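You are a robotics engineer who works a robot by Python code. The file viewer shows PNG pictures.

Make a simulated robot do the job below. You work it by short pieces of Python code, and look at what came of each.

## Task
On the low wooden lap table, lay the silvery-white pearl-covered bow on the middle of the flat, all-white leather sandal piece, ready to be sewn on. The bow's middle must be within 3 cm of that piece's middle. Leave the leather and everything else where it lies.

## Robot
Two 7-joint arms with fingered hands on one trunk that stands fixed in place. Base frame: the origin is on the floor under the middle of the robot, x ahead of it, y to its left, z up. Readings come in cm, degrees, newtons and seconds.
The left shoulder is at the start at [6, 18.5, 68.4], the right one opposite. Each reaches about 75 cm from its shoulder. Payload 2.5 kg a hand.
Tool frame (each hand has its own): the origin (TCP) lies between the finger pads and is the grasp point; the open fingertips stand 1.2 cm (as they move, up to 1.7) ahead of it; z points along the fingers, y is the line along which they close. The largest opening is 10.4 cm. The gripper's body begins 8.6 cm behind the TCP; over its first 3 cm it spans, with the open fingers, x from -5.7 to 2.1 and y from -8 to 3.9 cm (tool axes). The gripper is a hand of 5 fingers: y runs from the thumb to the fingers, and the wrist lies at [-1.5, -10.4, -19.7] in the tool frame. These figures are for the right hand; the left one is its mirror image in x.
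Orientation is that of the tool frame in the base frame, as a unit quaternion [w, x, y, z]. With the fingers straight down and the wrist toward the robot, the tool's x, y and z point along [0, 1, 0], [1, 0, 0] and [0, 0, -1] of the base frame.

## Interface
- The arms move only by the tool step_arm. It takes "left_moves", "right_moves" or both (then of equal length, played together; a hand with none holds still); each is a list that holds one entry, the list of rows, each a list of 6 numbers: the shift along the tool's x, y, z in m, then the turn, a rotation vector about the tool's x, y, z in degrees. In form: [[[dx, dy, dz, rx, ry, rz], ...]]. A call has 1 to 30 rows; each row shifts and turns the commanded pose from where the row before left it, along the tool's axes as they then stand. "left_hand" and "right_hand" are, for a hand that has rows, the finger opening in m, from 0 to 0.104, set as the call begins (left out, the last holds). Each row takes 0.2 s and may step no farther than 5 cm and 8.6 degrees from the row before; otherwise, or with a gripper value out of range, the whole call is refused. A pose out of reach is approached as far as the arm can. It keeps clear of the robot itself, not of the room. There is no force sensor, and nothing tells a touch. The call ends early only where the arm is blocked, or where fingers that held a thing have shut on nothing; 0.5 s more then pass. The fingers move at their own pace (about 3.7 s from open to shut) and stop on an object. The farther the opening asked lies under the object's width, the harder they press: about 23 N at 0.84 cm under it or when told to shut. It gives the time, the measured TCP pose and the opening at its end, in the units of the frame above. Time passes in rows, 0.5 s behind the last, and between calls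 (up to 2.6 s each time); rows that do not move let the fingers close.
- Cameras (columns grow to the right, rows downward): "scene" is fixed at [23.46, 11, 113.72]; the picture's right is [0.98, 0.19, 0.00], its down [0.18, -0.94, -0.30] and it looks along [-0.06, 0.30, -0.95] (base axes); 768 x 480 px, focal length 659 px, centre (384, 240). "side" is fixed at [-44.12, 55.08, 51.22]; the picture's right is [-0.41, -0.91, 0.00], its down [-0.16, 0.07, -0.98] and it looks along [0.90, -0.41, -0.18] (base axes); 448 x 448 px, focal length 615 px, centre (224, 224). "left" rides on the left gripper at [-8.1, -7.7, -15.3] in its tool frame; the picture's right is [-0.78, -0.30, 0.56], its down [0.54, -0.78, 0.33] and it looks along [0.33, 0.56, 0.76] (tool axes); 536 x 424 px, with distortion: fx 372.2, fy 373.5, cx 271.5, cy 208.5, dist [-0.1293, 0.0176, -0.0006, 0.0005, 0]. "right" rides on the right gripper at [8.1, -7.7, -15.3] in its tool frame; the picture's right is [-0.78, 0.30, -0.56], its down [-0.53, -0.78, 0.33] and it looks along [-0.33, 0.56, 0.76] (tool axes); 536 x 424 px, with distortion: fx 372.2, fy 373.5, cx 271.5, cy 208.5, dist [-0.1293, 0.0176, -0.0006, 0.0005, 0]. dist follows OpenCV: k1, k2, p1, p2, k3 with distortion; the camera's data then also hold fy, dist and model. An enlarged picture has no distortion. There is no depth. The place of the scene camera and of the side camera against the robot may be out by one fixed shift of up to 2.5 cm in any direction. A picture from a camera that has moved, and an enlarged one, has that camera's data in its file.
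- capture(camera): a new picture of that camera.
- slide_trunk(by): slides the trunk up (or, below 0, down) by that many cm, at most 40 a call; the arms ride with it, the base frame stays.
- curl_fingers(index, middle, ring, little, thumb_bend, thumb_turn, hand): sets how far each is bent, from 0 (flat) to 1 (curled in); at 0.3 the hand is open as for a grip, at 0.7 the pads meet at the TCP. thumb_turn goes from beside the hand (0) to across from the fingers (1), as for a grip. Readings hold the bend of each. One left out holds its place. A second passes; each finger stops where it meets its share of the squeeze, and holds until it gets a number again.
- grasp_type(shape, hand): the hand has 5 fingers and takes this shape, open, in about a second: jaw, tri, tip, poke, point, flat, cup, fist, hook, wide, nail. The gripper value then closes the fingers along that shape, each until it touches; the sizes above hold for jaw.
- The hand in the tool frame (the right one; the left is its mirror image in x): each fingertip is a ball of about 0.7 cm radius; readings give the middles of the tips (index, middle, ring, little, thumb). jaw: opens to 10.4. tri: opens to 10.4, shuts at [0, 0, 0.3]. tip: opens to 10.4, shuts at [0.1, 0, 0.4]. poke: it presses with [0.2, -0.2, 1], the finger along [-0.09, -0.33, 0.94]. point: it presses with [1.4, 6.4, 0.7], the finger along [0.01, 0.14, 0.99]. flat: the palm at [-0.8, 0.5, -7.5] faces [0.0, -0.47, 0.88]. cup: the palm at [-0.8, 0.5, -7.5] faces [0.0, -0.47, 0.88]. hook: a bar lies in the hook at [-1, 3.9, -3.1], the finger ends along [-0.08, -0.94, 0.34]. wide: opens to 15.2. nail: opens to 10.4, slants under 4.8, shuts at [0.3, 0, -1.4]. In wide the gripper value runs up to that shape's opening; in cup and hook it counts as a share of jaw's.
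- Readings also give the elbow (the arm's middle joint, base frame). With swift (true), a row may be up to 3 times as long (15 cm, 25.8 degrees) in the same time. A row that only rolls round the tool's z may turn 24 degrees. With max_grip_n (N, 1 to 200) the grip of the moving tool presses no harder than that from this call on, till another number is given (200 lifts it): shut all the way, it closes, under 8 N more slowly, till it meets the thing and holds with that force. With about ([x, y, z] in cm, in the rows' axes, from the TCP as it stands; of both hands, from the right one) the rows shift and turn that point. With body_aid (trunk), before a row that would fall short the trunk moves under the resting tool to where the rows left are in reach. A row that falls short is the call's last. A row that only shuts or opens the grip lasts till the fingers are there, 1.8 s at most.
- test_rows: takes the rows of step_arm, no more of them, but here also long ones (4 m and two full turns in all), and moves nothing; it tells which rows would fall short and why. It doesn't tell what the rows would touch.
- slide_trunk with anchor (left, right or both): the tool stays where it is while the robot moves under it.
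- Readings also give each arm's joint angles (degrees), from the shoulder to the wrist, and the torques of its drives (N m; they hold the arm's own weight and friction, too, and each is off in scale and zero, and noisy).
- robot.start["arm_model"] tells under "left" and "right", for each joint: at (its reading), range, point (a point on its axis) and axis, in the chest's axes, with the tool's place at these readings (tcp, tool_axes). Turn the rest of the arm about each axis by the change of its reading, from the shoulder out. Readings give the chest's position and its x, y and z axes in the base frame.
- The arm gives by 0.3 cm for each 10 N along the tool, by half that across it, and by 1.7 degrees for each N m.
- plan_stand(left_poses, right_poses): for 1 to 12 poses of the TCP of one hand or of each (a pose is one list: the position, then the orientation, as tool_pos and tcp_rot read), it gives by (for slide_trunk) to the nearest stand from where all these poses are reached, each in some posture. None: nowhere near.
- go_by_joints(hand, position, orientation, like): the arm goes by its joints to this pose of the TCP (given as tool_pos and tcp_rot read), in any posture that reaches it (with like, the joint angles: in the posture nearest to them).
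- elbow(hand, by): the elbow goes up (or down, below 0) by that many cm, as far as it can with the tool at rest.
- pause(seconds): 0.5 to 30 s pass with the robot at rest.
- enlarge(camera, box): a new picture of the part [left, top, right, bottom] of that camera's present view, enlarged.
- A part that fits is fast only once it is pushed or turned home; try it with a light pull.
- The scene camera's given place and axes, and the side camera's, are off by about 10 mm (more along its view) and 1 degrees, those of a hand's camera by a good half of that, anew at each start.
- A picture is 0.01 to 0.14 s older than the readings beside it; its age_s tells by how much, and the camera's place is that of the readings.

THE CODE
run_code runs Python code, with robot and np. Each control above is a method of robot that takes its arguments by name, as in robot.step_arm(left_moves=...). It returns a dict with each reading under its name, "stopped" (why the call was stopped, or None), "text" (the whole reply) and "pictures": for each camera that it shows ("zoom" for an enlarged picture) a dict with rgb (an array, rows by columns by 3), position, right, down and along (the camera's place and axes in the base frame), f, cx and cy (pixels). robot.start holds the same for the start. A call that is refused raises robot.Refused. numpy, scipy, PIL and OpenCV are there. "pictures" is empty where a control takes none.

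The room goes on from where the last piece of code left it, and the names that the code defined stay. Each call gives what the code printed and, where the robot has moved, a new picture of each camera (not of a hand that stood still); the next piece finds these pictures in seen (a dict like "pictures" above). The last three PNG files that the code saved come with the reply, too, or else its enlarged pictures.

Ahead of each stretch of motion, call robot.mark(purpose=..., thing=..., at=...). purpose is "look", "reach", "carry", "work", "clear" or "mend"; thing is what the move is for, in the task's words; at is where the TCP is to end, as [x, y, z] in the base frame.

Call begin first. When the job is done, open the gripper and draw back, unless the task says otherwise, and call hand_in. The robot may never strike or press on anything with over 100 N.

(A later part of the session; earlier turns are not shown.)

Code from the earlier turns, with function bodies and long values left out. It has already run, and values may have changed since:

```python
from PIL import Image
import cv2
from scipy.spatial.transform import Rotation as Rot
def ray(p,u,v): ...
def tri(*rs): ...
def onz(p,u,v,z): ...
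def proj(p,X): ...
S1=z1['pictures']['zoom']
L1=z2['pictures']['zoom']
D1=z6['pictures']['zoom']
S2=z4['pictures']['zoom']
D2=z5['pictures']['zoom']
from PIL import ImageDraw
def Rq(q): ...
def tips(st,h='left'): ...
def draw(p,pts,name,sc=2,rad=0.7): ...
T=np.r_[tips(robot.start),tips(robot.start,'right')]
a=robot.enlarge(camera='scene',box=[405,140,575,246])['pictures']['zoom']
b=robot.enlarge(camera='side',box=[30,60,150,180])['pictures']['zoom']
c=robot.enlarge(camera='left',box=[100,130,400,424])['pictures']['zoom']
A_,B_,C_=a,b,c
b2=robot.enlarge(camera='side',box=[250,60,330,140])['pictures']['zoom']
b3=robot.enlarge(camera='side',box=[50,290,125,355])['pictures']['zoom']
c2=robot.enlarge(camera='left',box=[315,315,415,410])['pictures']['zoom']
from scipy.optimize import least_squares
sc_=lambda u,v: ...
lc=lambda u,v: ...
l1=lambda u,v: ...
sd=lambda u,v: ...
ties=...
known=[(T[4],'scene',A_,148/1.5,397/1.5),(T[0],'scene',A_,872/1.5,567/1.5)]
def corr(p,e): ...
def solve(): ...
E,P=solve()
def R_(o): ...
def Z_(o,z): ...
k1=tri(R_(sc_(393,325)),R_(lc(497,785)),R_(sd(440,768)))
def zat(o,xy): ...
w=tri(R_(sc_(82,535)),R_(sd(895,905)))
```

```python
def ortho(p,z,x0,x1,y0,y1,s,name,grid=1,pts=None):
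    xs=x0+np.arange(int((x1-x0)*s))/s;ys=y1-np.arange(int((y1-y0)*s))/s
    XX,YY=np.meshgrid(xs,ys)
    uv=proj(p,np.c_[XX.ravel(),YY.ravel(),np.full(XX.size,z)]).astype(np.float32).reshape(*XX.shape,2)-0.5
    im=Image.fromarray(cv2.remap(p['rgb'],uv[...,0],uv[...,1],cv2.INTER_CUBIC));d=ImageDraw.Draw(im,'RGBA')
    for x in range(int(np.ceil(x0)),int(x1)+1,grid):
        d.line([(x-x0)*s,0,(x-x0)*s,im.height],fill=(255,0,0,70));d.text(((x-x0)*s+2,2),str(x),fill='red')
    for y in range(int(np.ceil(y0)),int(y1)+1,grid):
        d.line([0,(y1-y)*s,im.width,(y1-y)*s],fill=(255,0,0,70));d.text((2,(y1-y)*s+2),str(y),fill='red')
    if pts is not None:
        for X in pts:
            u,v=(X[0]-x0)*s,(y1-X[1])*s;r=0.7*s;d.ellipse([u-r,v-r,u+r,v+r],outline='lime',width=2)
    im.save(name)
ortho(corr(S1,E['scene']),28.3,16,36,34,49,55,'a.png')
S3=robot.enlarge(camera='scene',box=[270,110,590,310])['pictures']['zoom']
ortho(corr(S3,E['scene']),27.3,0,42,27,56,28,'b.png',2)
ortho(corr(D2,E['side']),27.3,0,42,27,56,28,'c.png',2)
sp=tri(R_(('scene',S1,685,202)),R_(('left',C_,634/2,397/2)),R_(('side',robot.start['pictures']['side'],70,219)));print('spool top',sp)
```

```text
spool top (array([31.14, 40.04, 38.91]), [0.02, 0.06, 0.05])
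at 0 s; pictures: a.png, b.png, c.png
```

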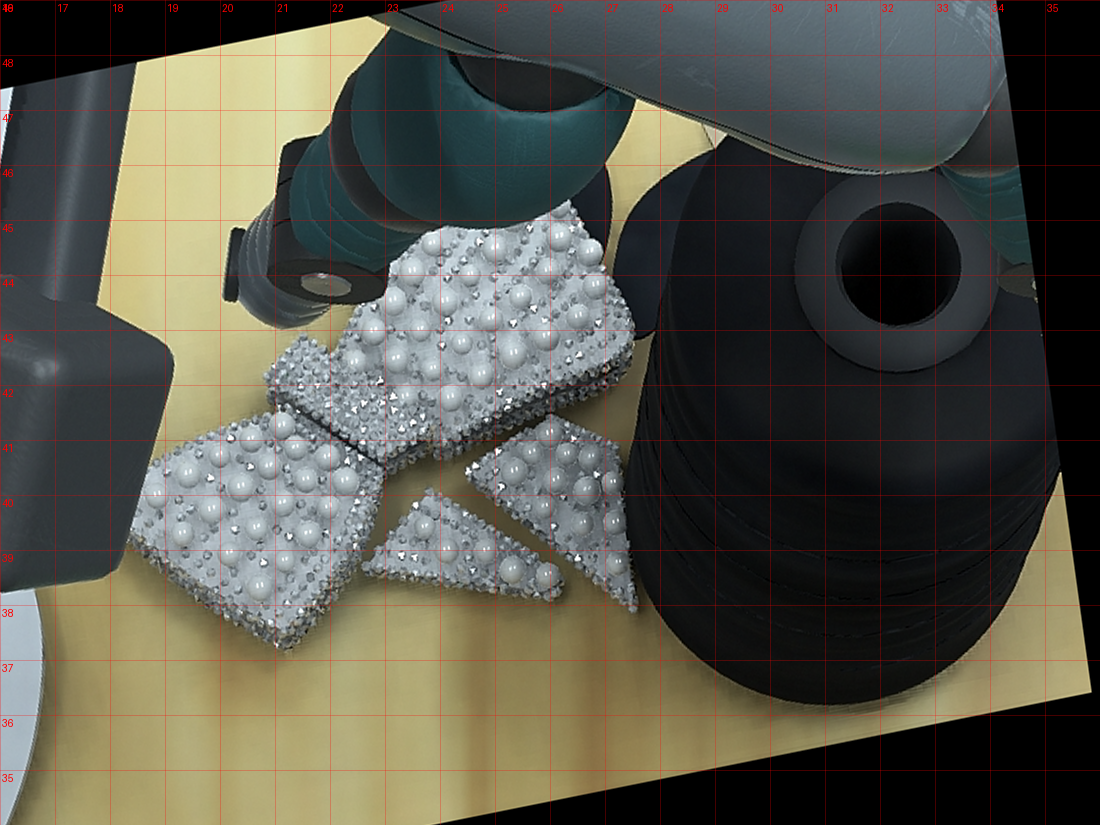

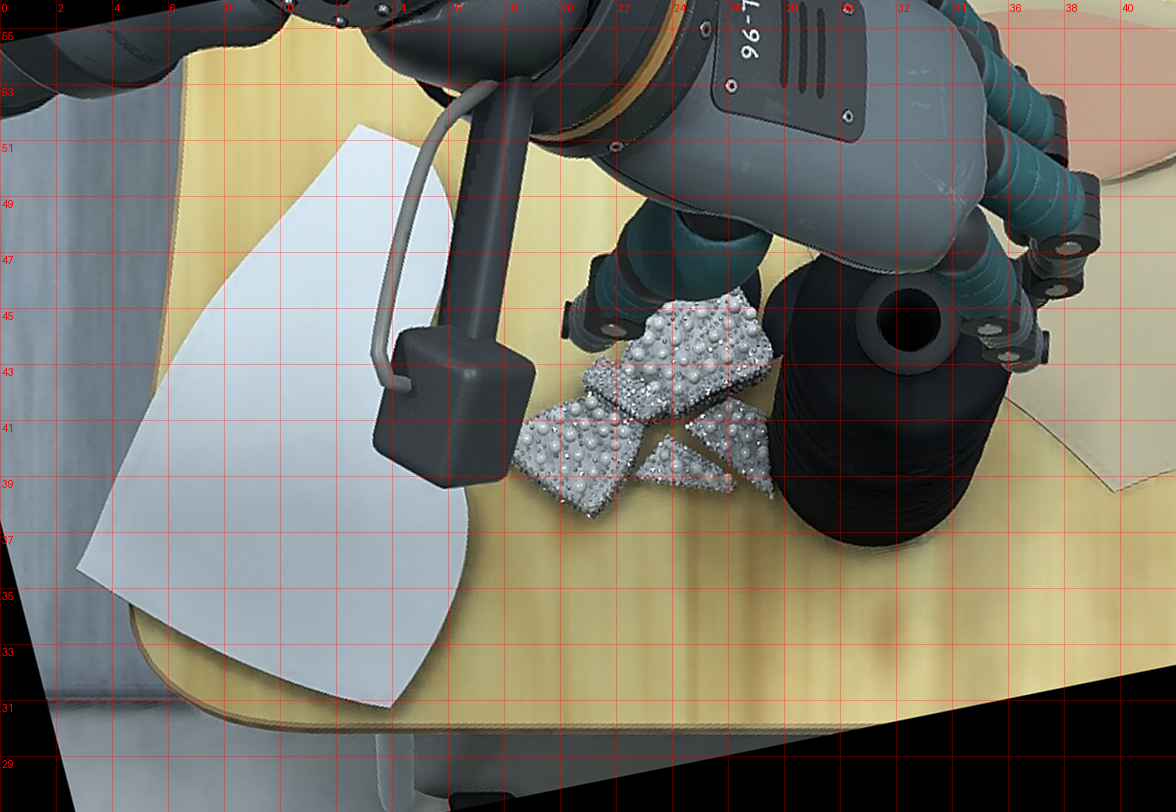

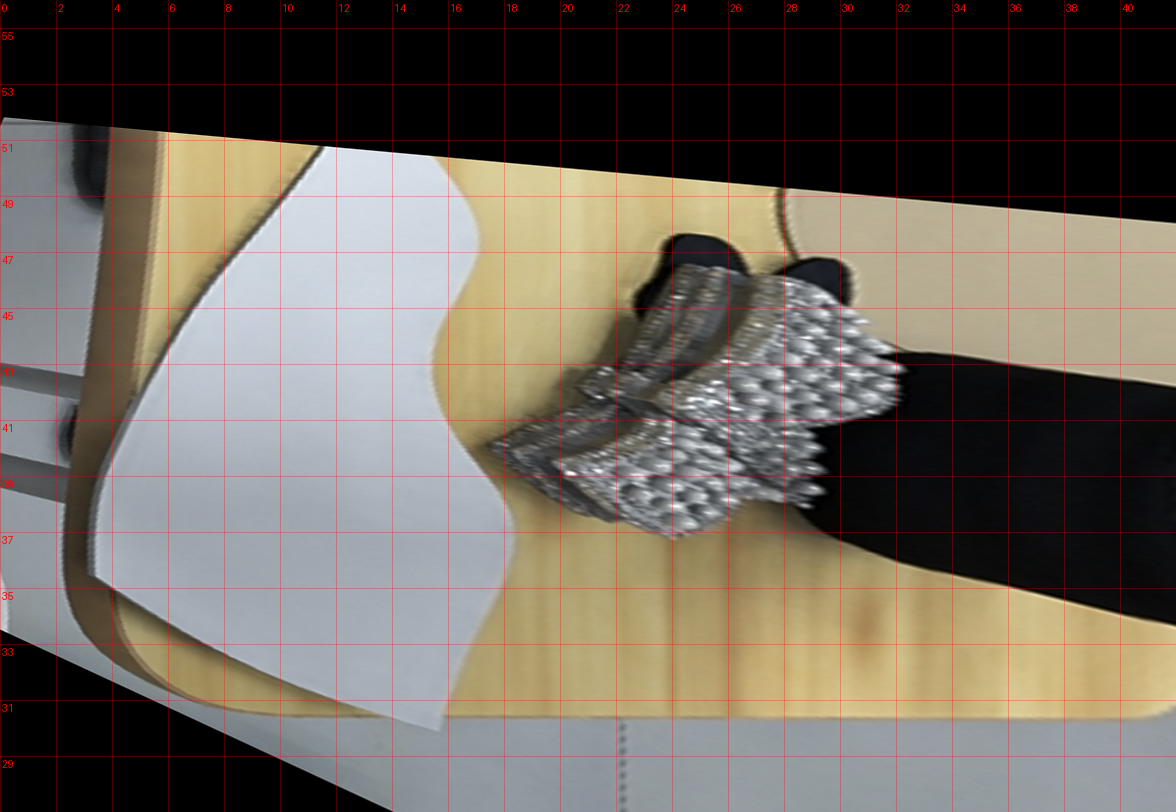

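```python
from scipy.spatial.transform import Slerp
from scipy.interpolate import PchipInterpolator
def Ryaw(th,pitch=0,roll=0):
    t=np.radians(th)
    M=np.c_[[-np.sin(t),np.cos(t),0],[np.cos(t),np.sin(t),0],[0,0,-1]]
    return M@Rot.from_rotvec(np.radians([pitch,0,0])).as_matrix()@Rot.from_rotvec(np.radians([0,roll,0])).as_matrix()
def quat(M):
    q=Rot.from_matrix(M).as_quat();return [q[3],q[0],q[1],q[2]]
def rows_of(poses):
    out=[]
    for (p0,R0),(p1,R1) in zip(poses[:-1],poses[1:]):
        out.append([*map(float,R0.T@(p1-p0)/100),*map(float,np.degrees(Rot.from_matrix(R0.T@R1).as_rotvec()))])
    return out
def path(wps,ts,n):
    Pp=PchipInterpolator(ts,np.array([w[0] for w in wps],float))
    Sl=Slerp(ts,Rot.from_matrix([w[1] for w in wps]))
    s=np.linspace(0,1,n+1);s=0.4*s+0.6*(3*s**2-2*s**3);s=np.clip(s,0,1)
    return [(Pp(t),Sl(t).as_matrix()) for t in s]
def cur(st): return np.array(st['left_tool_pos'],float),Rq(st['left_tcp_rot'])
def show(st):
    print(st['stopped'],st['time_s'])
    for k in st:
        if k.startswith('left_'):print(k,st[k])
st=robot.start
print(Z_(('side',D1,115/2,462/2),28.55),Z_(('side',D1,115/2,545/2),27.35))
G=np.array([22.9,41.9,28.2])
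pp=path([cur(st),(np.array([23.3,41.4,42]),Ryaw(43)),(np.array([22.9,41.9,34.]),Ryaw(48))],[0,0.62,1],14)
rows=rows_of(pp)
print(np.round(rows,3))
more=rows_of([pp[-1],(G,Ryaw(48)),(G+[-1,0,4],Ryaw(48)),(np.array([10.8,40.5,32.]),Ryaw(66)),(np.array([10.8,40.5,28.6]),Ryaw(66)),(np.array([10.8,40.5,42]),Ryaw(66))])
print(robot.test_rows(left_moves=[rows+more])['text'])
for p,R in pp:
    X=p+np.array([[-0.6,8.5,0],[-1,6,-5],[4.3,8,-2]])@R.T
    print(p.round(1),(np.linalg.norm(X[:,:2]-[31.14,40.04],axis=1)-3.6).round(1),X[:,2].round(1))
```

```text
[24.02 46.57 28.55] [24.21 46.61 27.35]
[[ 4.000e-03 -4.000e-03  1.000e-03 -9.000e-03 -4.000e-03 -2.588e+00]
 [ 6.000e-03 -5.000e-03  2.000e-03 -1.300e-02 -5.000e-03 -3.680e+00]
 [ 8.000e-03 -5.000e-03  4.000e-03 -1.600e-02 -6.000e-03 -4.590e+00]
 [ 9.000e-03 -5.000e-03  6.000e-03 -1.900e-02 -8.000e-03 -5.318e+00]
 [ 9.000e-03 -4.000e-03  8.000e-03 -2.100e-02 -8.000e-03 -5.864e+00]
 [ 8.000e-03 -3.000e-03  1.000e-02 -2.200e-02 -9.000e-03 -6.228e+00]
 [ 7.000e-03 -1.000e-03  1.200e-02 -2.300e-02 -9.000e-03 -6.410e+00]
 [ 5.000e-03 -0.000e+00  1.200e-02 -2.300e-02 -9.000e-03 -6.410e+00]
 [ 3.000e-03  0.000e+00  1.300e-02 -7.000e-03 -3.000e-03 -2.731e+00]
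 [ 2.000e-03  0.000e+00  1.600e-02  0.000e+00  0.000e+00 -1.112e+00]
 [ 1.000e-03  0.000e+00  1.700e-02  0.000e+00  0.000e+00 -1.009e+00]
 [ 1.000e-03  0.000e+00  1.600e-02  0.000e+00  0.000e+00 -8.710e-01]
 [ 0.000e+00  0.000e+00  1.300e-02  0.000e+00  0.000e+00 -6.980e-01]
 [ 0.000e+00  0.000e+00  9.000e-03  0.000e+00  0.000e+00 -4.910e-01]]
left hand would fall short: row 19 (row 19: joint 1, 4 at its end (1 is at the shoulder); short by 8.6 cm and 0.0 degrees; the last pose is in reach with the trunk moved by 10.0 cm; with body_aid the robot looks for a place from which the rows are in reach)
left fingertips at the last pose, as now bent (base frame): [[13.6, 45.5, 41.7], [12.1, 46.3, 41.6], [10.6, 47.1, 42.0], [9.1, 47.4, 43.9], [8.3, 35.1, 41.8]]
[27.3 36.5 48. ] [2.6 1.4 0.6] [48. 53. 50.]
[26.9 37.  47.9] [1.8 0.6 0.3] [47.9 52.9 49.9]
[26.4 37.6 47.6] [ 0.8 -0.5  0.3] [47.6 52.6 49.6]
[25.9 38.3 47.2] [-0.3 -1.8  0.7] [47.2 52.2 49.2]
[25.2 39.  46.6] [-1.1 -3.3  1.8] [46.6 51.6 48.6]
[24.6 39.8 45.8] [-0.7 -2.4  3.2] [45.8 50.8 47.8]
[24.1 40.4 44.8] [ 0.4 -0.9  4.6] [44.8 49.8 46.8]
[23.6 41.  43.6] [1.7 0.5 6. ] [43.6 48.6 45.6]
[23.4 41.3 42.4] [2.9 1.6 7.2] [42.4 47.4 44.4]
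[23.2 41.5 41. ] [3.5 2.1 7.8] [41. 46. 43.]
[23.1 41.7 39.5] [3.8 2.4 8.1] [39.5 44.5 41.5]
[23.  41.8 37.8] [4.1 2.7 8.3] [37.8 42.8 39.8]
[22.9 41.9 36.3] [4.3 2.9 8.5] [36.3 41.3 38.3]
[22.9 41.9 34.9] [4.4 3.  8.6] [34.9 39.9 36.9]
[22.9 41.9 34. ] [4.5 3.  8.7] [34. 39. 36.]
at 0 s; pictures: scene, side
```

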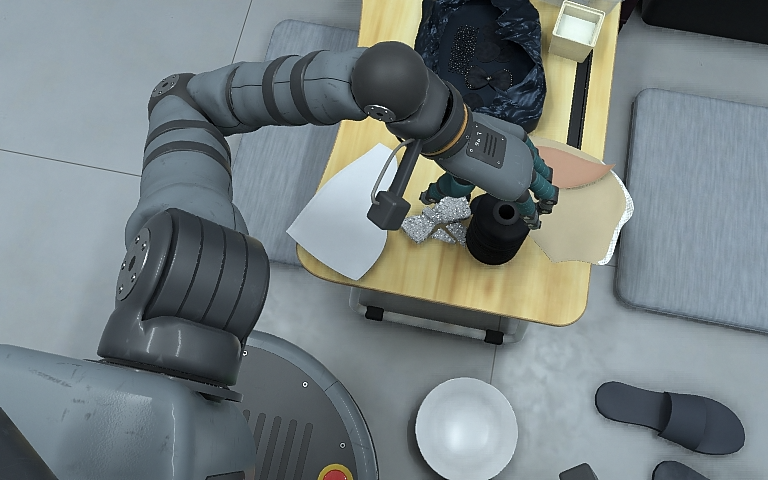

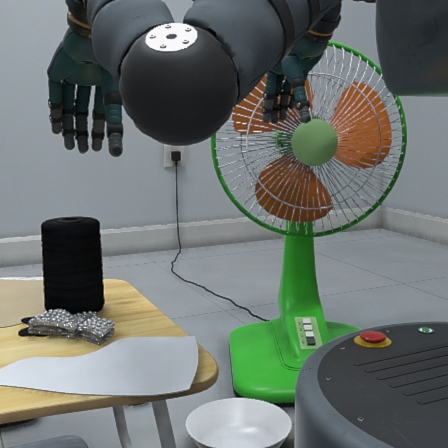

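```python
for yaw in (48,58,66):
    more=rows_of([pp[-1],(G,Ryaw(48)),(G+[-1,0,4],Ryaw(48)),(np.array([10.8,40.5,32.]),Ryaw(yaw)),(np.array([10.8,40.5,28.6]),Ryaw(yaw)),(np.array([10.8,40.5,32]),Ryaw(yaw)),(np.array([17,47,42]),Ryaw(yaw))])
    print(yaw,robot.test_rows(left_moves=[rows+more])['text'])
```

```text
48 every row is in reach
left fingertips at the last pose, as now bent (base frame): [[21.2, 50.8, 41.7], [20.0, 52.1, 41.6], [18.8, 53.3, 42.0], [17.5, 54.1, 43.9], [12.9, 42.6, 41.8]]
58 every row is in reach
left fingertips at the last pose, as now bent (base frame): [[20.5, 51.5, 41.7], [19.1, 52.5, 41.6], [17.7, 53.5, 42.0], [16.3, 54.1, 43.9], [13.8, 41.9, 41.8]]
66 every row is in reach
left fingertips at the last pose, as now bent (base frame): [[19.8, 52.0, 41.7], [18.3, 52.8, 41.6], [16.8, 53.6, 42.0], [15.3, 53.9, 43.9], [14.5, 41.5, 41.8]]
at 0 s; pictures: scene, side
```

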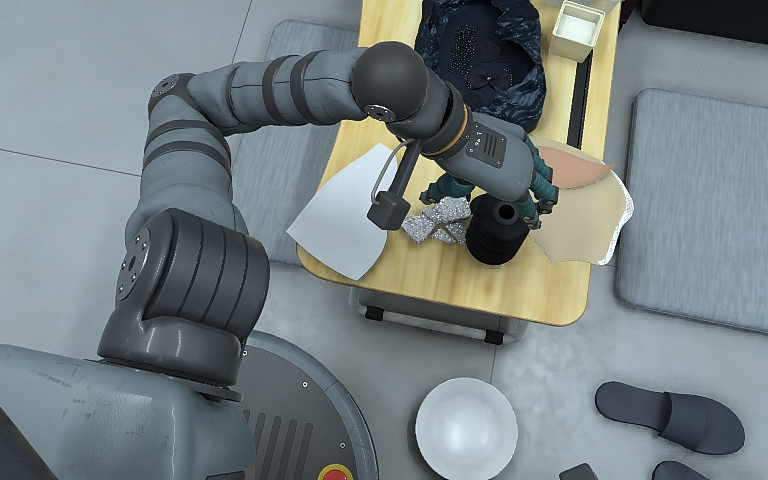

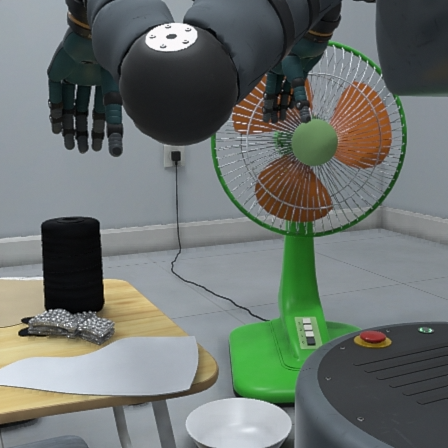

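```python
robot.mark(purpose='reach',thing='silvery-white pearl-covered bow',at=[22.9,41.9,28.2])
s0=robot.grasp_type(shape='wide',hand='left')
st=robot.step_arm(left_moves=[rows],left_hand=0.118)
cmd=pp[-1]
show(st);print(tips(st).round(2))
hl=robot.enlarge(camera='left',box=[170,110,400,424])['pictures']['zoom']
hs=robot.enlarge(camera='side',box=[0,230,140,370])['pictures']['zoom']
draw(corr(hl,E['left']),tips(st),'a.png',2.5)
draw(corr(hs,E['side']),tips(st),'b.png',2.5)
```

```text
None 4.7
left_tool_pos [22.72, 41.82, 34.0]
left_tcp_rot [-0.001, 0.361, 0.933, 0.001]
left_finger_gap 11.93
left_shape wide
left_bend [0.27, 0.26, 0.26, 0.21, 0.06, 0.98]
left_fingertips [[-0.65, 6.5, -0.09], [1.14, 6.56, -0.04], [2.81, 6.73, -0.42], [4.27, 6.37, -2.35], [-0.01, -6.64, -0.3]]
left_joint angles [-40.3, 17.1, 41.5, 135.5, 18.2, -75.3, 33.3]
left_joint torques [-1.28, 4.2, 3.05, 3.78, -0.41, 0.57, -0.01]
left_elbow [-9.32, 27.75, 47.96]
[[27.58 46.19 34.1 ]
 [26.29 47.44 34.05]
 [25.17 48.69 34.43]
 [23.85 49.4  36.37]
 [18.26 36.9  34.29]]
at 5 s; pictures: scene, left, side, a.png, b.png
```

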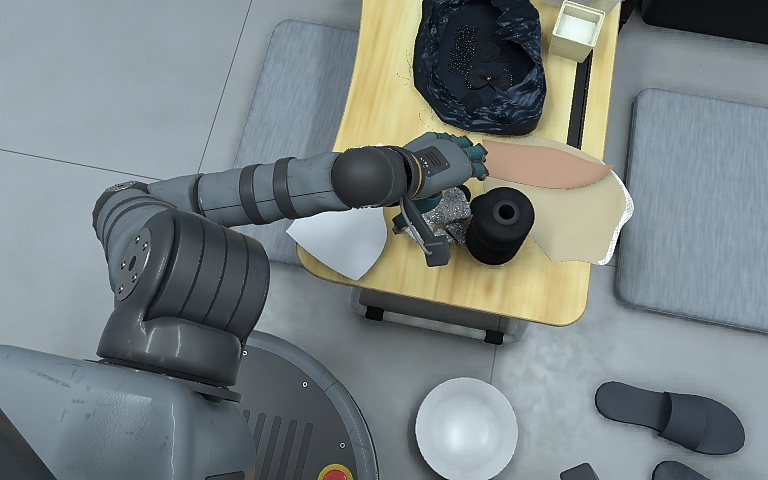

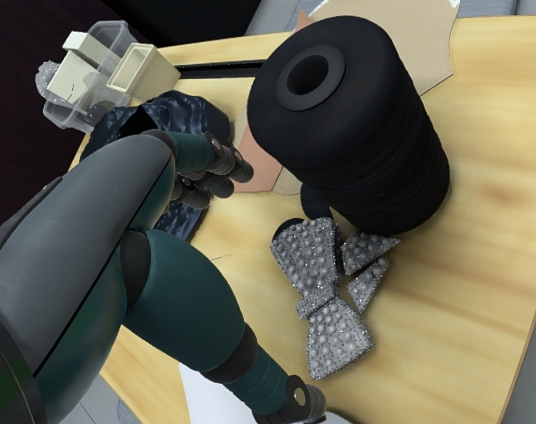

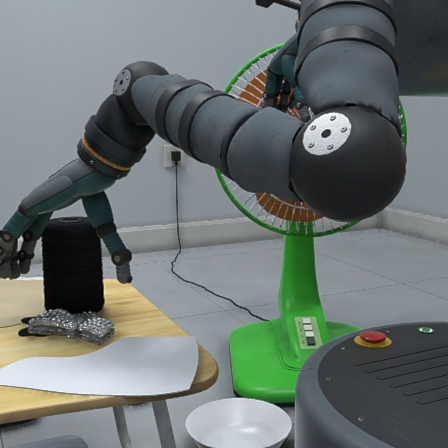

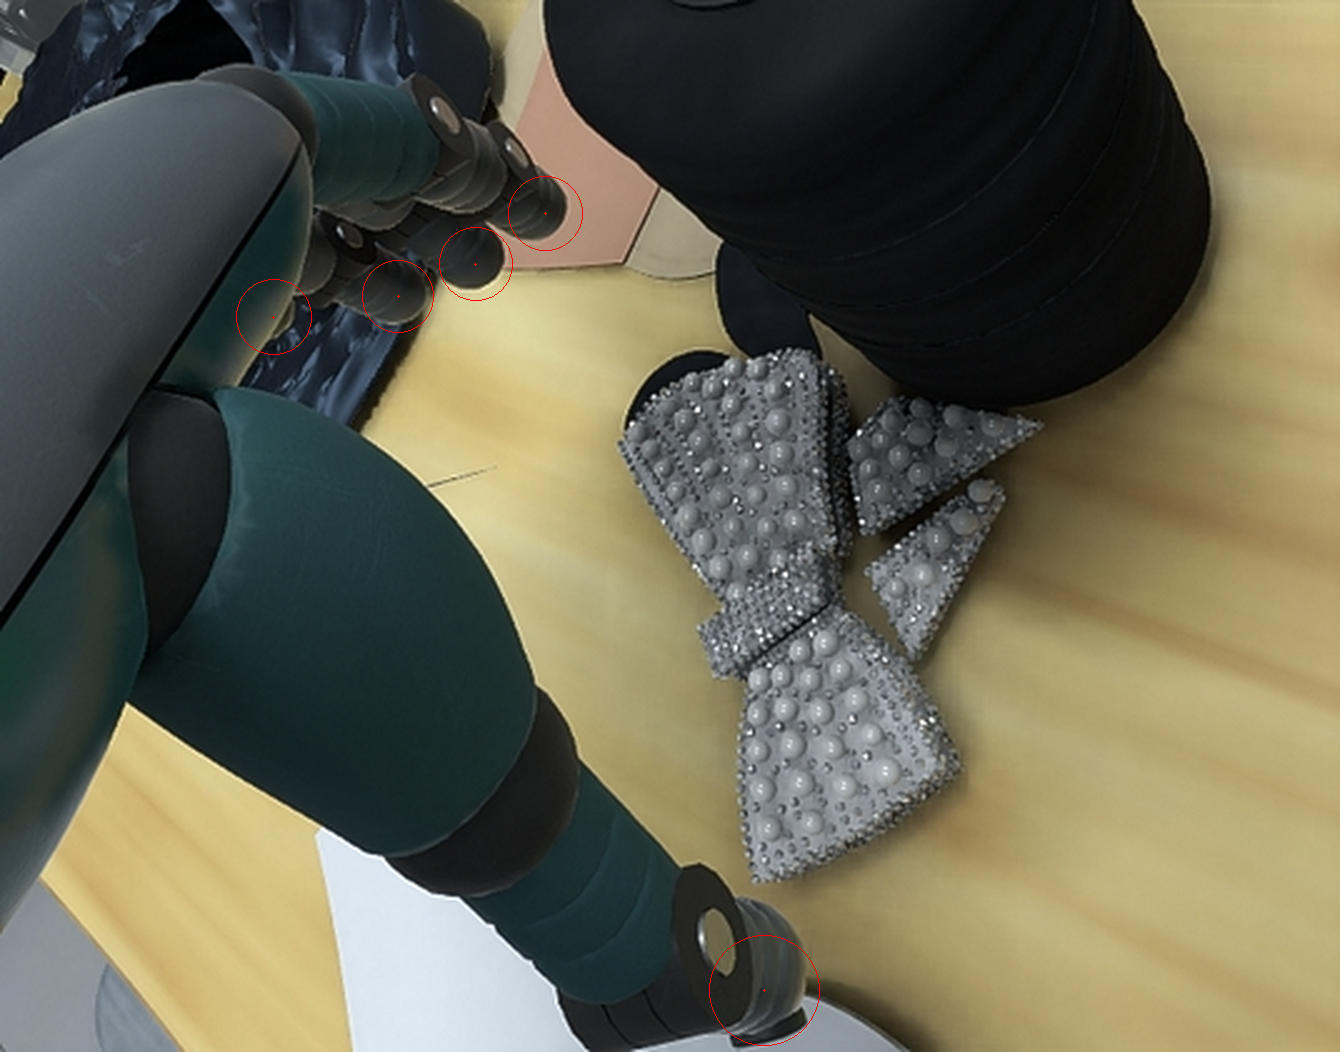

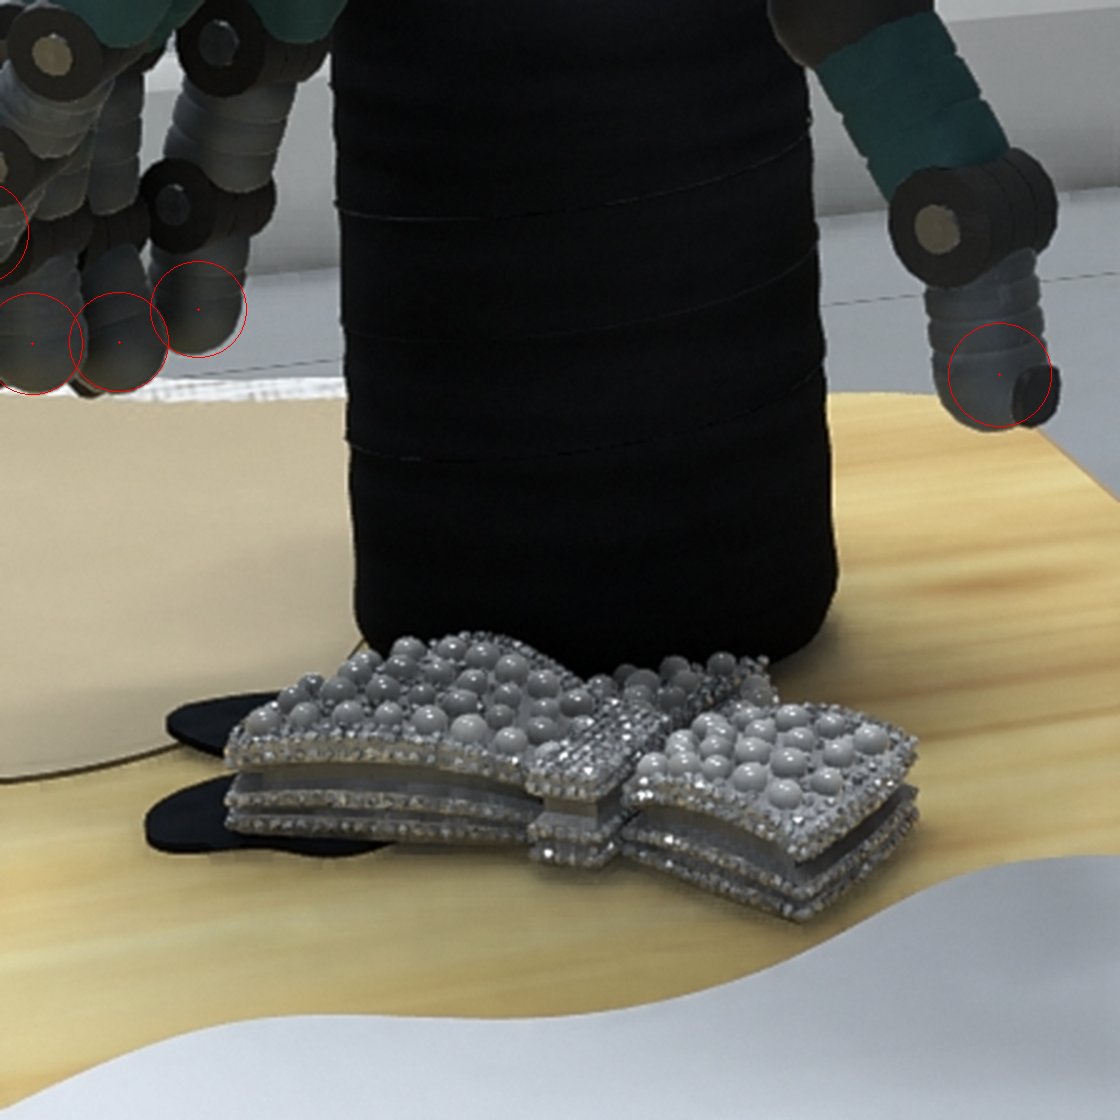

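```python
h_=lambda u,v:('left',hl,u/2.5,v/2.5)
for n,(u,v) in {'P1':(885,771),'P2':(769,828),'P3':(811,821),'P4':(992,424),'P5':(981,490),'P6':(964,522),'P7':(794,522),'P8':(785,486),'P9':(780,453),'P10':(777,419),'P11':(761,679)}.items():
    print(n,(proj(corr(hl,E['left']),P[n])*2.5).round(0),(u,v))
    ties[n].append(h_(u,v))
T2=tips(st)
for i,(u,v) in {0:(197,308),1:(119,343),2:(32,343),4:(989,376)}.items(): known.append((T2[i],'side',hs,u/2.5,v/2.5))
E,P=solve()
print(P)
s_=lambda u,v:('side',hs,u/2.5,v/2.5)
fc=tri(R_(h_(620,444)),R_(s_(230,745)));print('far corner',fc,zat(s_(230,830),fc[0]))
w=tri(R_(h_(756,878)),R_(sd(895,905)));print('wing corner',w,zat(sd(895,1092),w[0]))
print('patch',tri(R_(h_(690,352)),R_(s_(150,808))))
print('needle',Z_(h_(497,467),27))
Tt=np.array(st['left_fingertips'])
G=np.array([22.8,41.9,27.9])
ortho(corr(hl,E['left']),28.4,14,34,33,51,55,'a.png',pts=G+Tt@Ryaw(48).T)
```

```text
P1 [[905. 774.]] (885, 771)
P2 [[786. 830.]] (769, 828)
P3 [[828. 825.]] (811, 821)
P4 [[1008.  427.]] (992, 424)
P5 [[996. 494.]] (981, 490)
P6 [[979. 524.]] (964, 522)
P7 [[810. 523.]] (794, 522)
P8 [[801. 489.]] (785, 486)
P9 [[795. 456.]] (780, 453)
P10 [[792. 423.]] (777, 419)
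P11 [[775. 682.]] (761, 679)
18.131339826071464 [[-0.53  0.56 -1.02  0.1  -1.04 -0.25]
 [ 0.97 -0.21 -0.56  0.22  0.54  0.48]
 [ 0.06  0.03 -0.36 -0.16  0.17  0.17]]
{'P1': array([20.52, 38.39, 28.65]), 'P2': array([18.67, 40.04, 28.71]), 'P3': array([19.12, 39.37, 28.65]), 'P4': array([27.05, 39.03, 27.91]), 'P5': array([25.78, 38.81, 27.9 ]), 'P6': array([25.13, 38.91, 27.91]), 'P7': array([23.98, 41.8 , 28.64]), 'P8': array([24.55, 42.17, 28.81]), 'P9': array([25.13, 42.49, 28.92]), 'P10': array([25.73, 42.79, 28.97]), 'P11': array([20.94, 41.35, 28.55]), 'c1': array([13.71, 30.78, 28.07]), 'c2': array([ 2.61, 35.85, 27.69])}
far corner (array([24.18, 46.55, 28.68]), [0.01, 0.01]) [24.19 46.63 27.45]
wing corner (array([17.67, 40.12, 28.36]), [0.01, 0.01]) [17.68 40.15 27.18]
patch (array([26.95, 47.26, 26.86]), [0.2, 0.2])
needle [22.56 51.26 27.  ]
at 5 s; pictures: a.png
```

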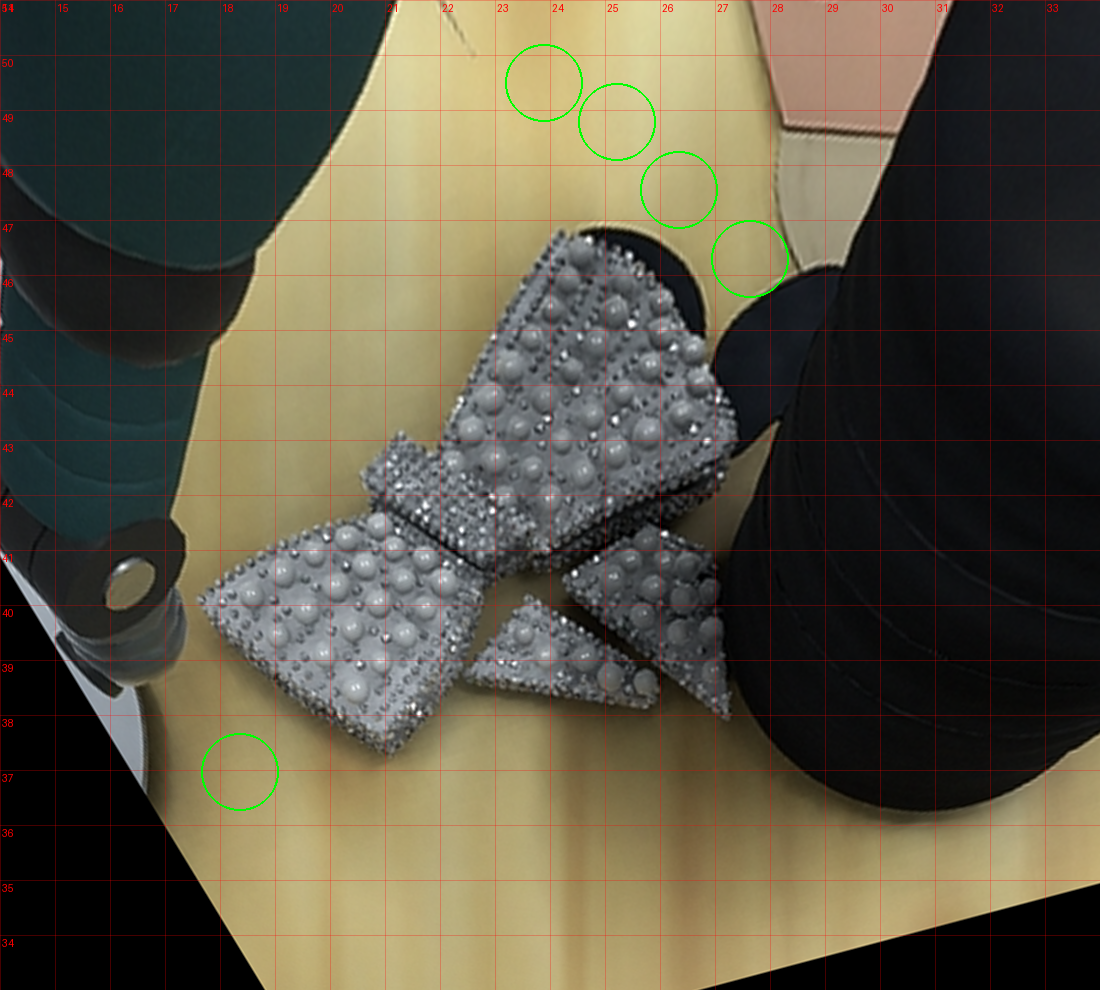

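```python
G=np.array([22.75,42.0,28.55]);RG=Ryaw(49,-2)
pp=path([cmd,(G,RG)],[0,1],7)
st=robot.step_arm(left_moves=[rows_of(pp)],left_hand=0.112)
cmd=pp[-1]
show(st);print(tips(st).round(2))
def look(box=[0,260,130,390]):
    global hl2,hs2
    hl2=robot.enlarge(camera='left',box=[170,110,400,424])['pictures']['zoom']
    hs2=robot.enlarge(camera='side',box=box)['pictures']['zoom']
    draw(corr(hl2,E['left']),tips(st),'a.png',2.2)
    draw(corr(hs2,E['side']),tips(st),'b.png',2.2)
look()
```

```text
None 6.4
left_tool_pos [22.53, 42.01, 28.4]
left_tcp_rot [0.007, 0.351, 0.936, 0.013]
left_finger_gap 11.08
left_shape wide
left_bend [0.28, 0.28, 0.28, 0.26, 0.38, 0.97]
left_fingertips [[-0.65, 6.38, 0.11], [1.15, 6.25, 0.11], [2.73, 6.34, -0.23], [4.3, 6.11, -2.21], [-0.04, -6.33, -0.03]]
left_joint angles [-40.3, 11.8, 35.2, 126.3, 9.9, -61.5, 33.6]
left_joint torques [-0.83, 2.98, 2.67, 4.21, -0.43, 0.72, -0.01]
left_elbow [-9.57, 25.09, 47.3]
[[27.22 46.39 28.48]
 [25.77 47.48 28.47]
 [24.63 48.58 28.8 ]
 [23.26 49.4  30.77]
 [18.4  37.22 28.24]]
at 6 s; pictures: scene, left, side, a.png, b.png
```

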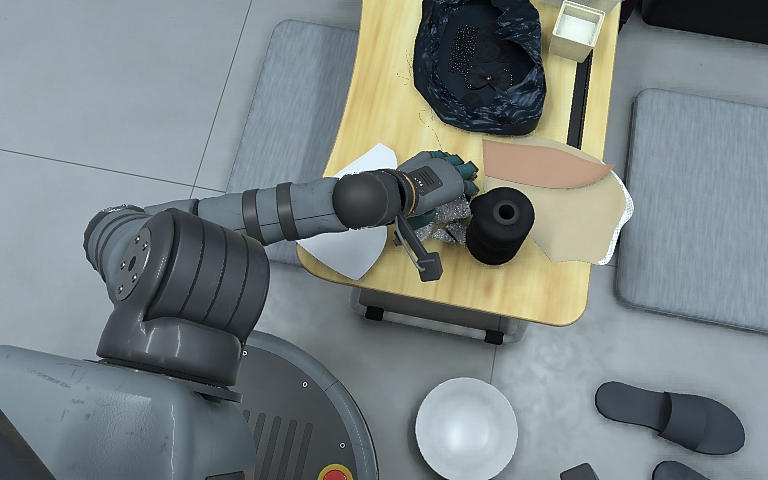

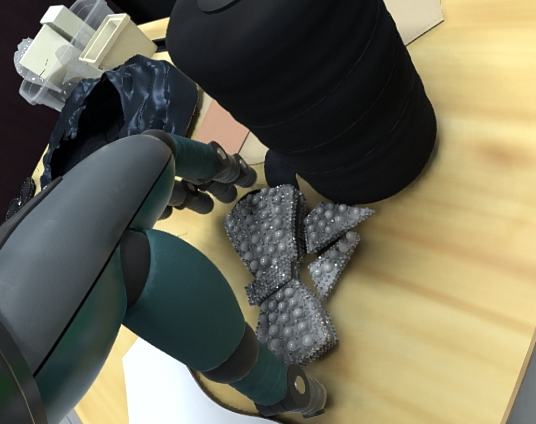

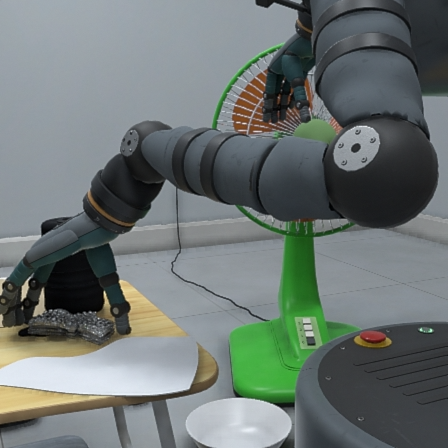

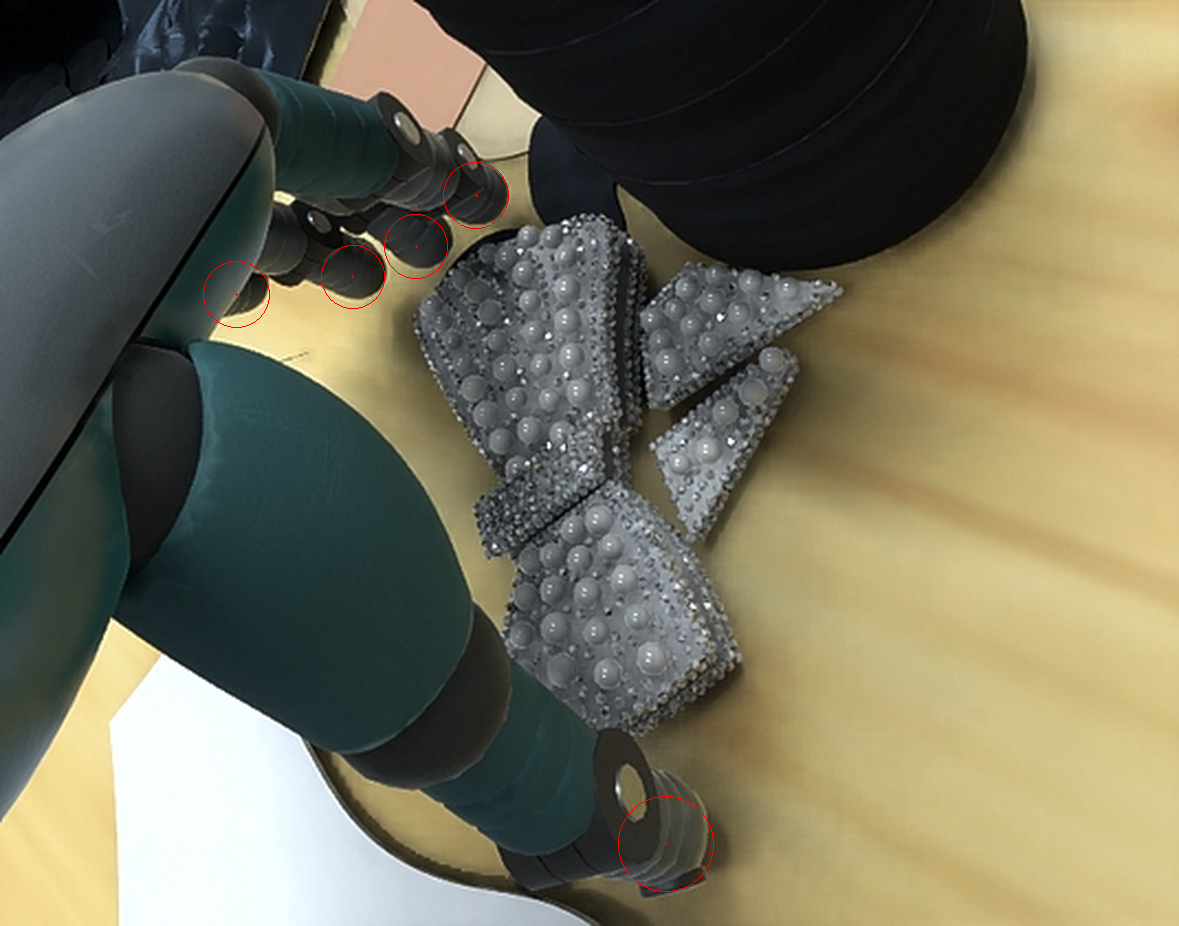

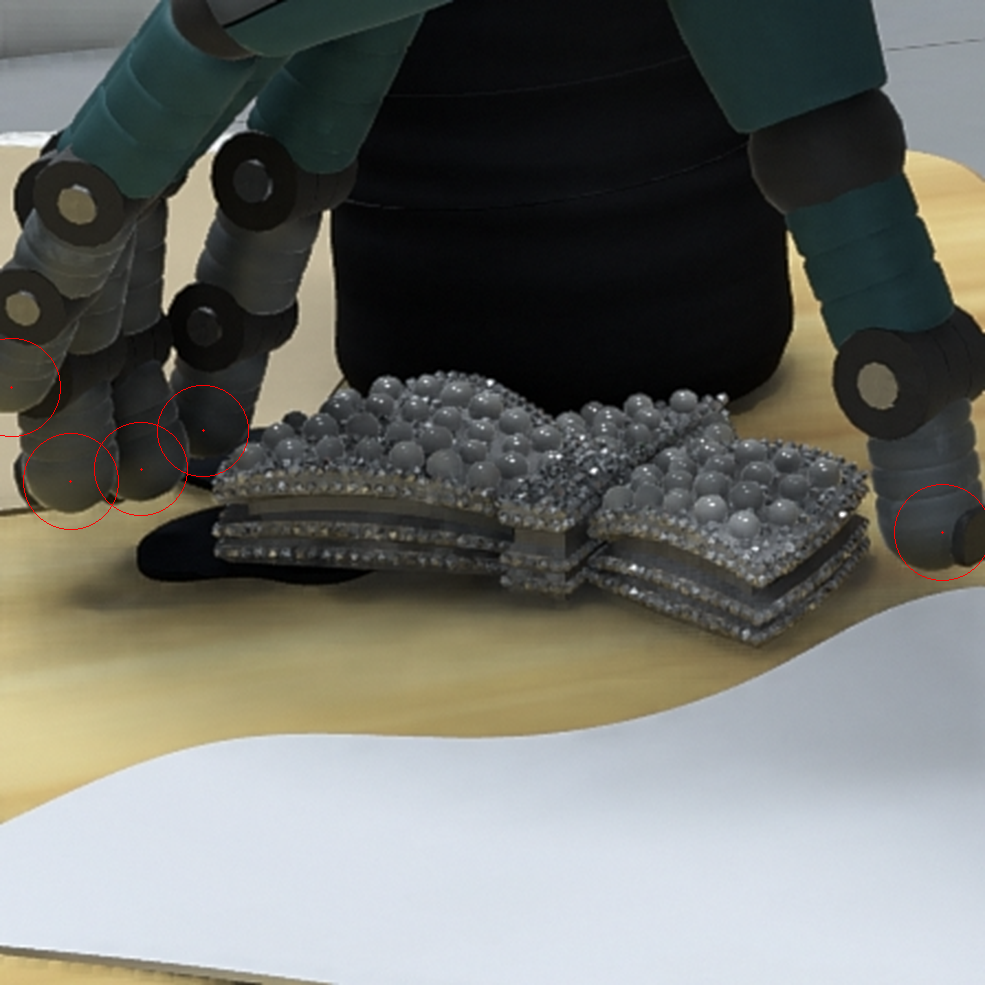

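```python
G2=G+[0,0,-0.2]
r=rows_of([cmd,(G2,RG)])+[[0]*6]*4
st=robot.step_arm(left_moves=[r],left_hand=0.085,max_grip_n=10)
cmd=(G2,RG)
show(st);print(tips(st).round(2))
look()
```

```text
None 7.8
left_tool_pos [22.64, 41.84, 28.44]
left_tcp_rot [0.007, 0.353, 0.935, 0.014]
left_finger_gap 9.26
left_shape wide
left_bend [0.36, 0.35, 0.39, 0.39, 0.34, 0.98]
left_fingertips [[-0.59, 4.98, 0.52], [1.14, 5.17, 0.38], [2.63, 4.74, 0.04], [4.28, 4.9, -1.52], [0.0, -5.02, 0.35]]
left_joint angles [-41.0, 12.9, 34.3, 126.1, 9.5, -61.0, 35.4]
left_joint torques [-1.4, 2.76, 2.55, 3.72, -0.39, 0.46, -0.01]
left_elbow [-9.73, 25.67, 47.58]
[[26.38 45.2  28.08]
 [25.21 46.48 28.22]
 [23.8  47.13 28.54]
 [22.63 48.31 30.1 ]
 [19.33 38.08 27.93]]
at 8 s; pictures: scene, left, side, a.png, b.png
```

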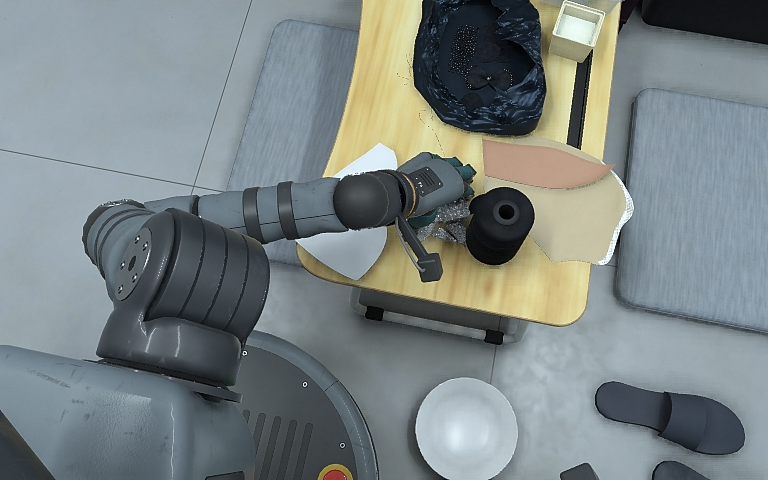

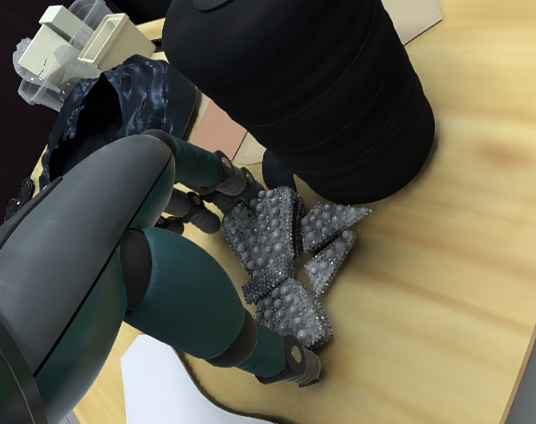

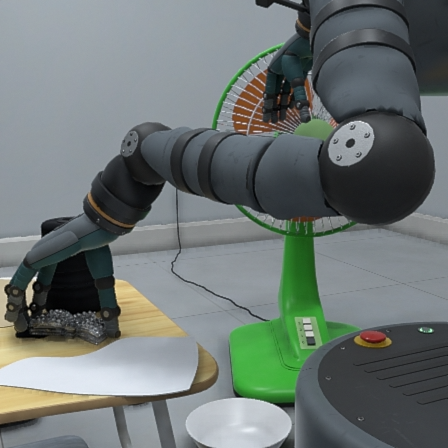

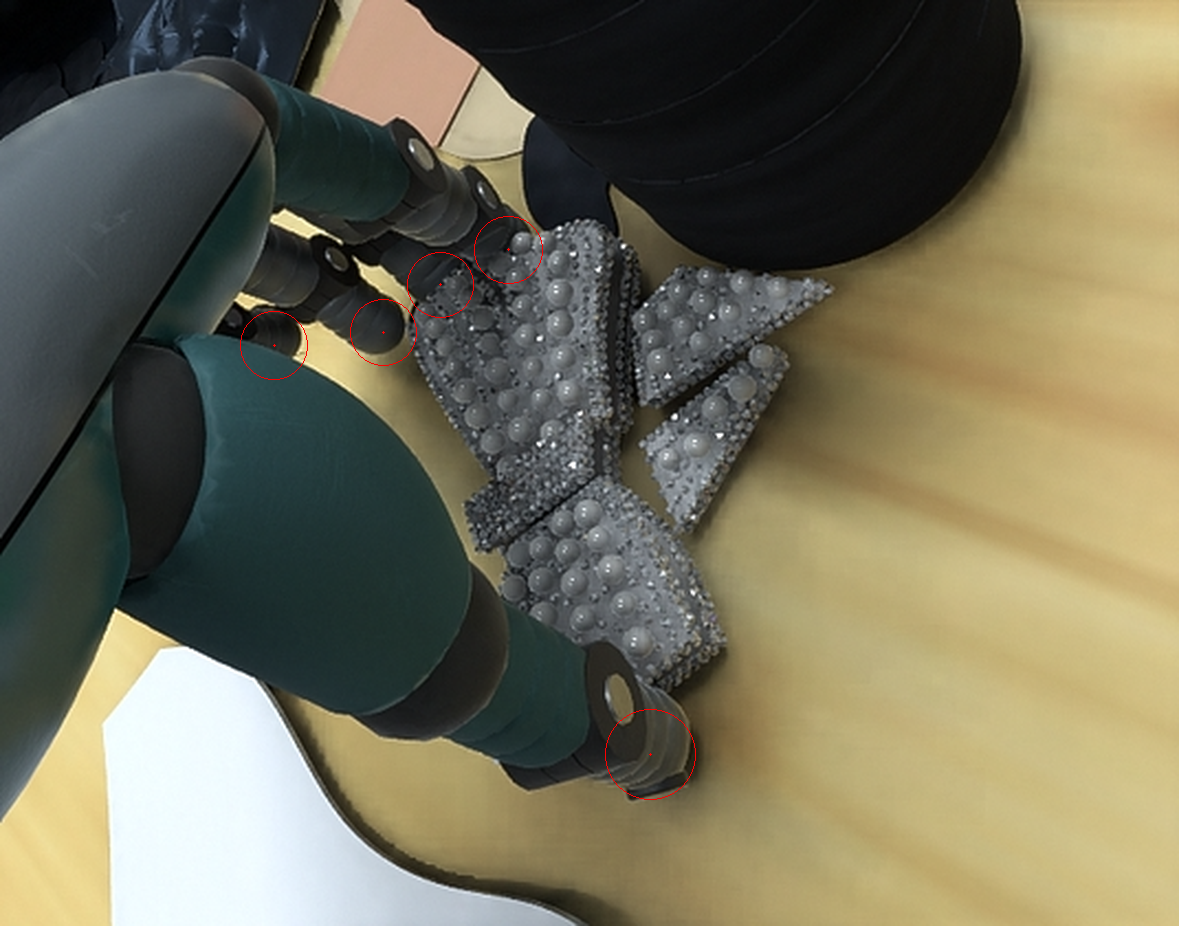

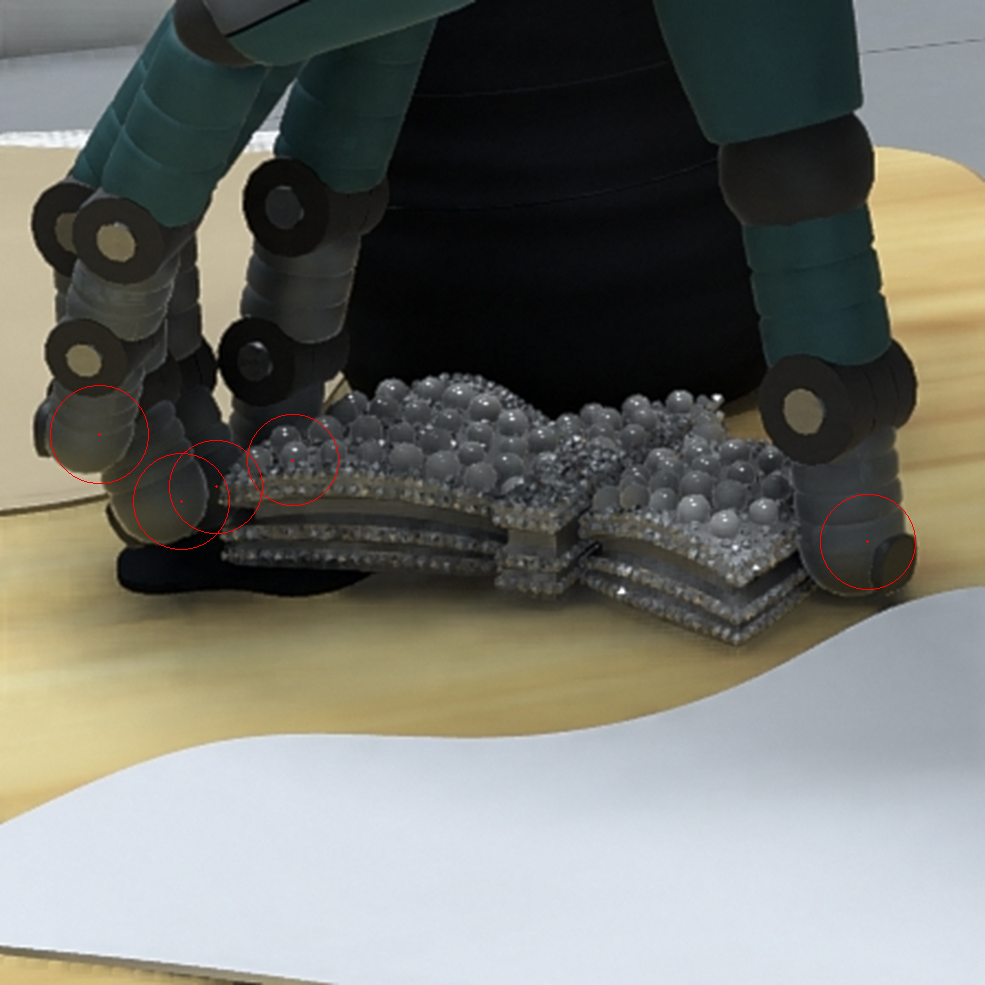

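```python
hl_g,hs_g,st_g=hl2,hs2,st
robot.mark(purpose='carry',thing='silvery-white pearl-covered bow',at=[10.7,40.5,29.0])
pp=path([cmd,(G2+[-0.12,0.03,0.7],RG),(G2+[-1.6,0,3.4],Ryaw(50,-2))],[0,0.25,1],6)
st=robot.step_arm(left_moves=[rows_of(pp)],max_grip_n=6)
cmd=pp[-1]
show(st);print(tips(st).round(2))
look([0,250,140,390])
```

```text
None 9.5
left_tool_pos [21.03, 41.97, 31.79]
left_tcp_rot [0.004, 0.341, 0.94, 0.016]
left_finger_gap 8.53
left_shape wide
left_bend [0.39, 0.38, 0.41, 0.43, 0.37, 0.99]
left_fingertips [[-0.59, 4.74, 0.33], [1.11, 4.87, 0.33], [2.72, 4.52, 0.02], [4.16, 4.62, -1.4], [-0.05, -4.95, 0.29]]
left_joint angles [-44.9, 12.7, 39.2, 133.7, 13.1, -66.2, 35.8]
left_joint torques [-1.05, 3.32, 2.63, 4.22, -0.59, 0.6, 0.07]
left_elbow [-11.53, 25.69, 49.03]
[[24.53 45.24 31.61]
 [23.31 46.43 31.62]
 [21.84 47.18 31.93]
 [20.77 48.14 33.35]
 [17.9  38.15 31.34]]
at 9 s; pictures: scene, left, side, a.png, b.png
```

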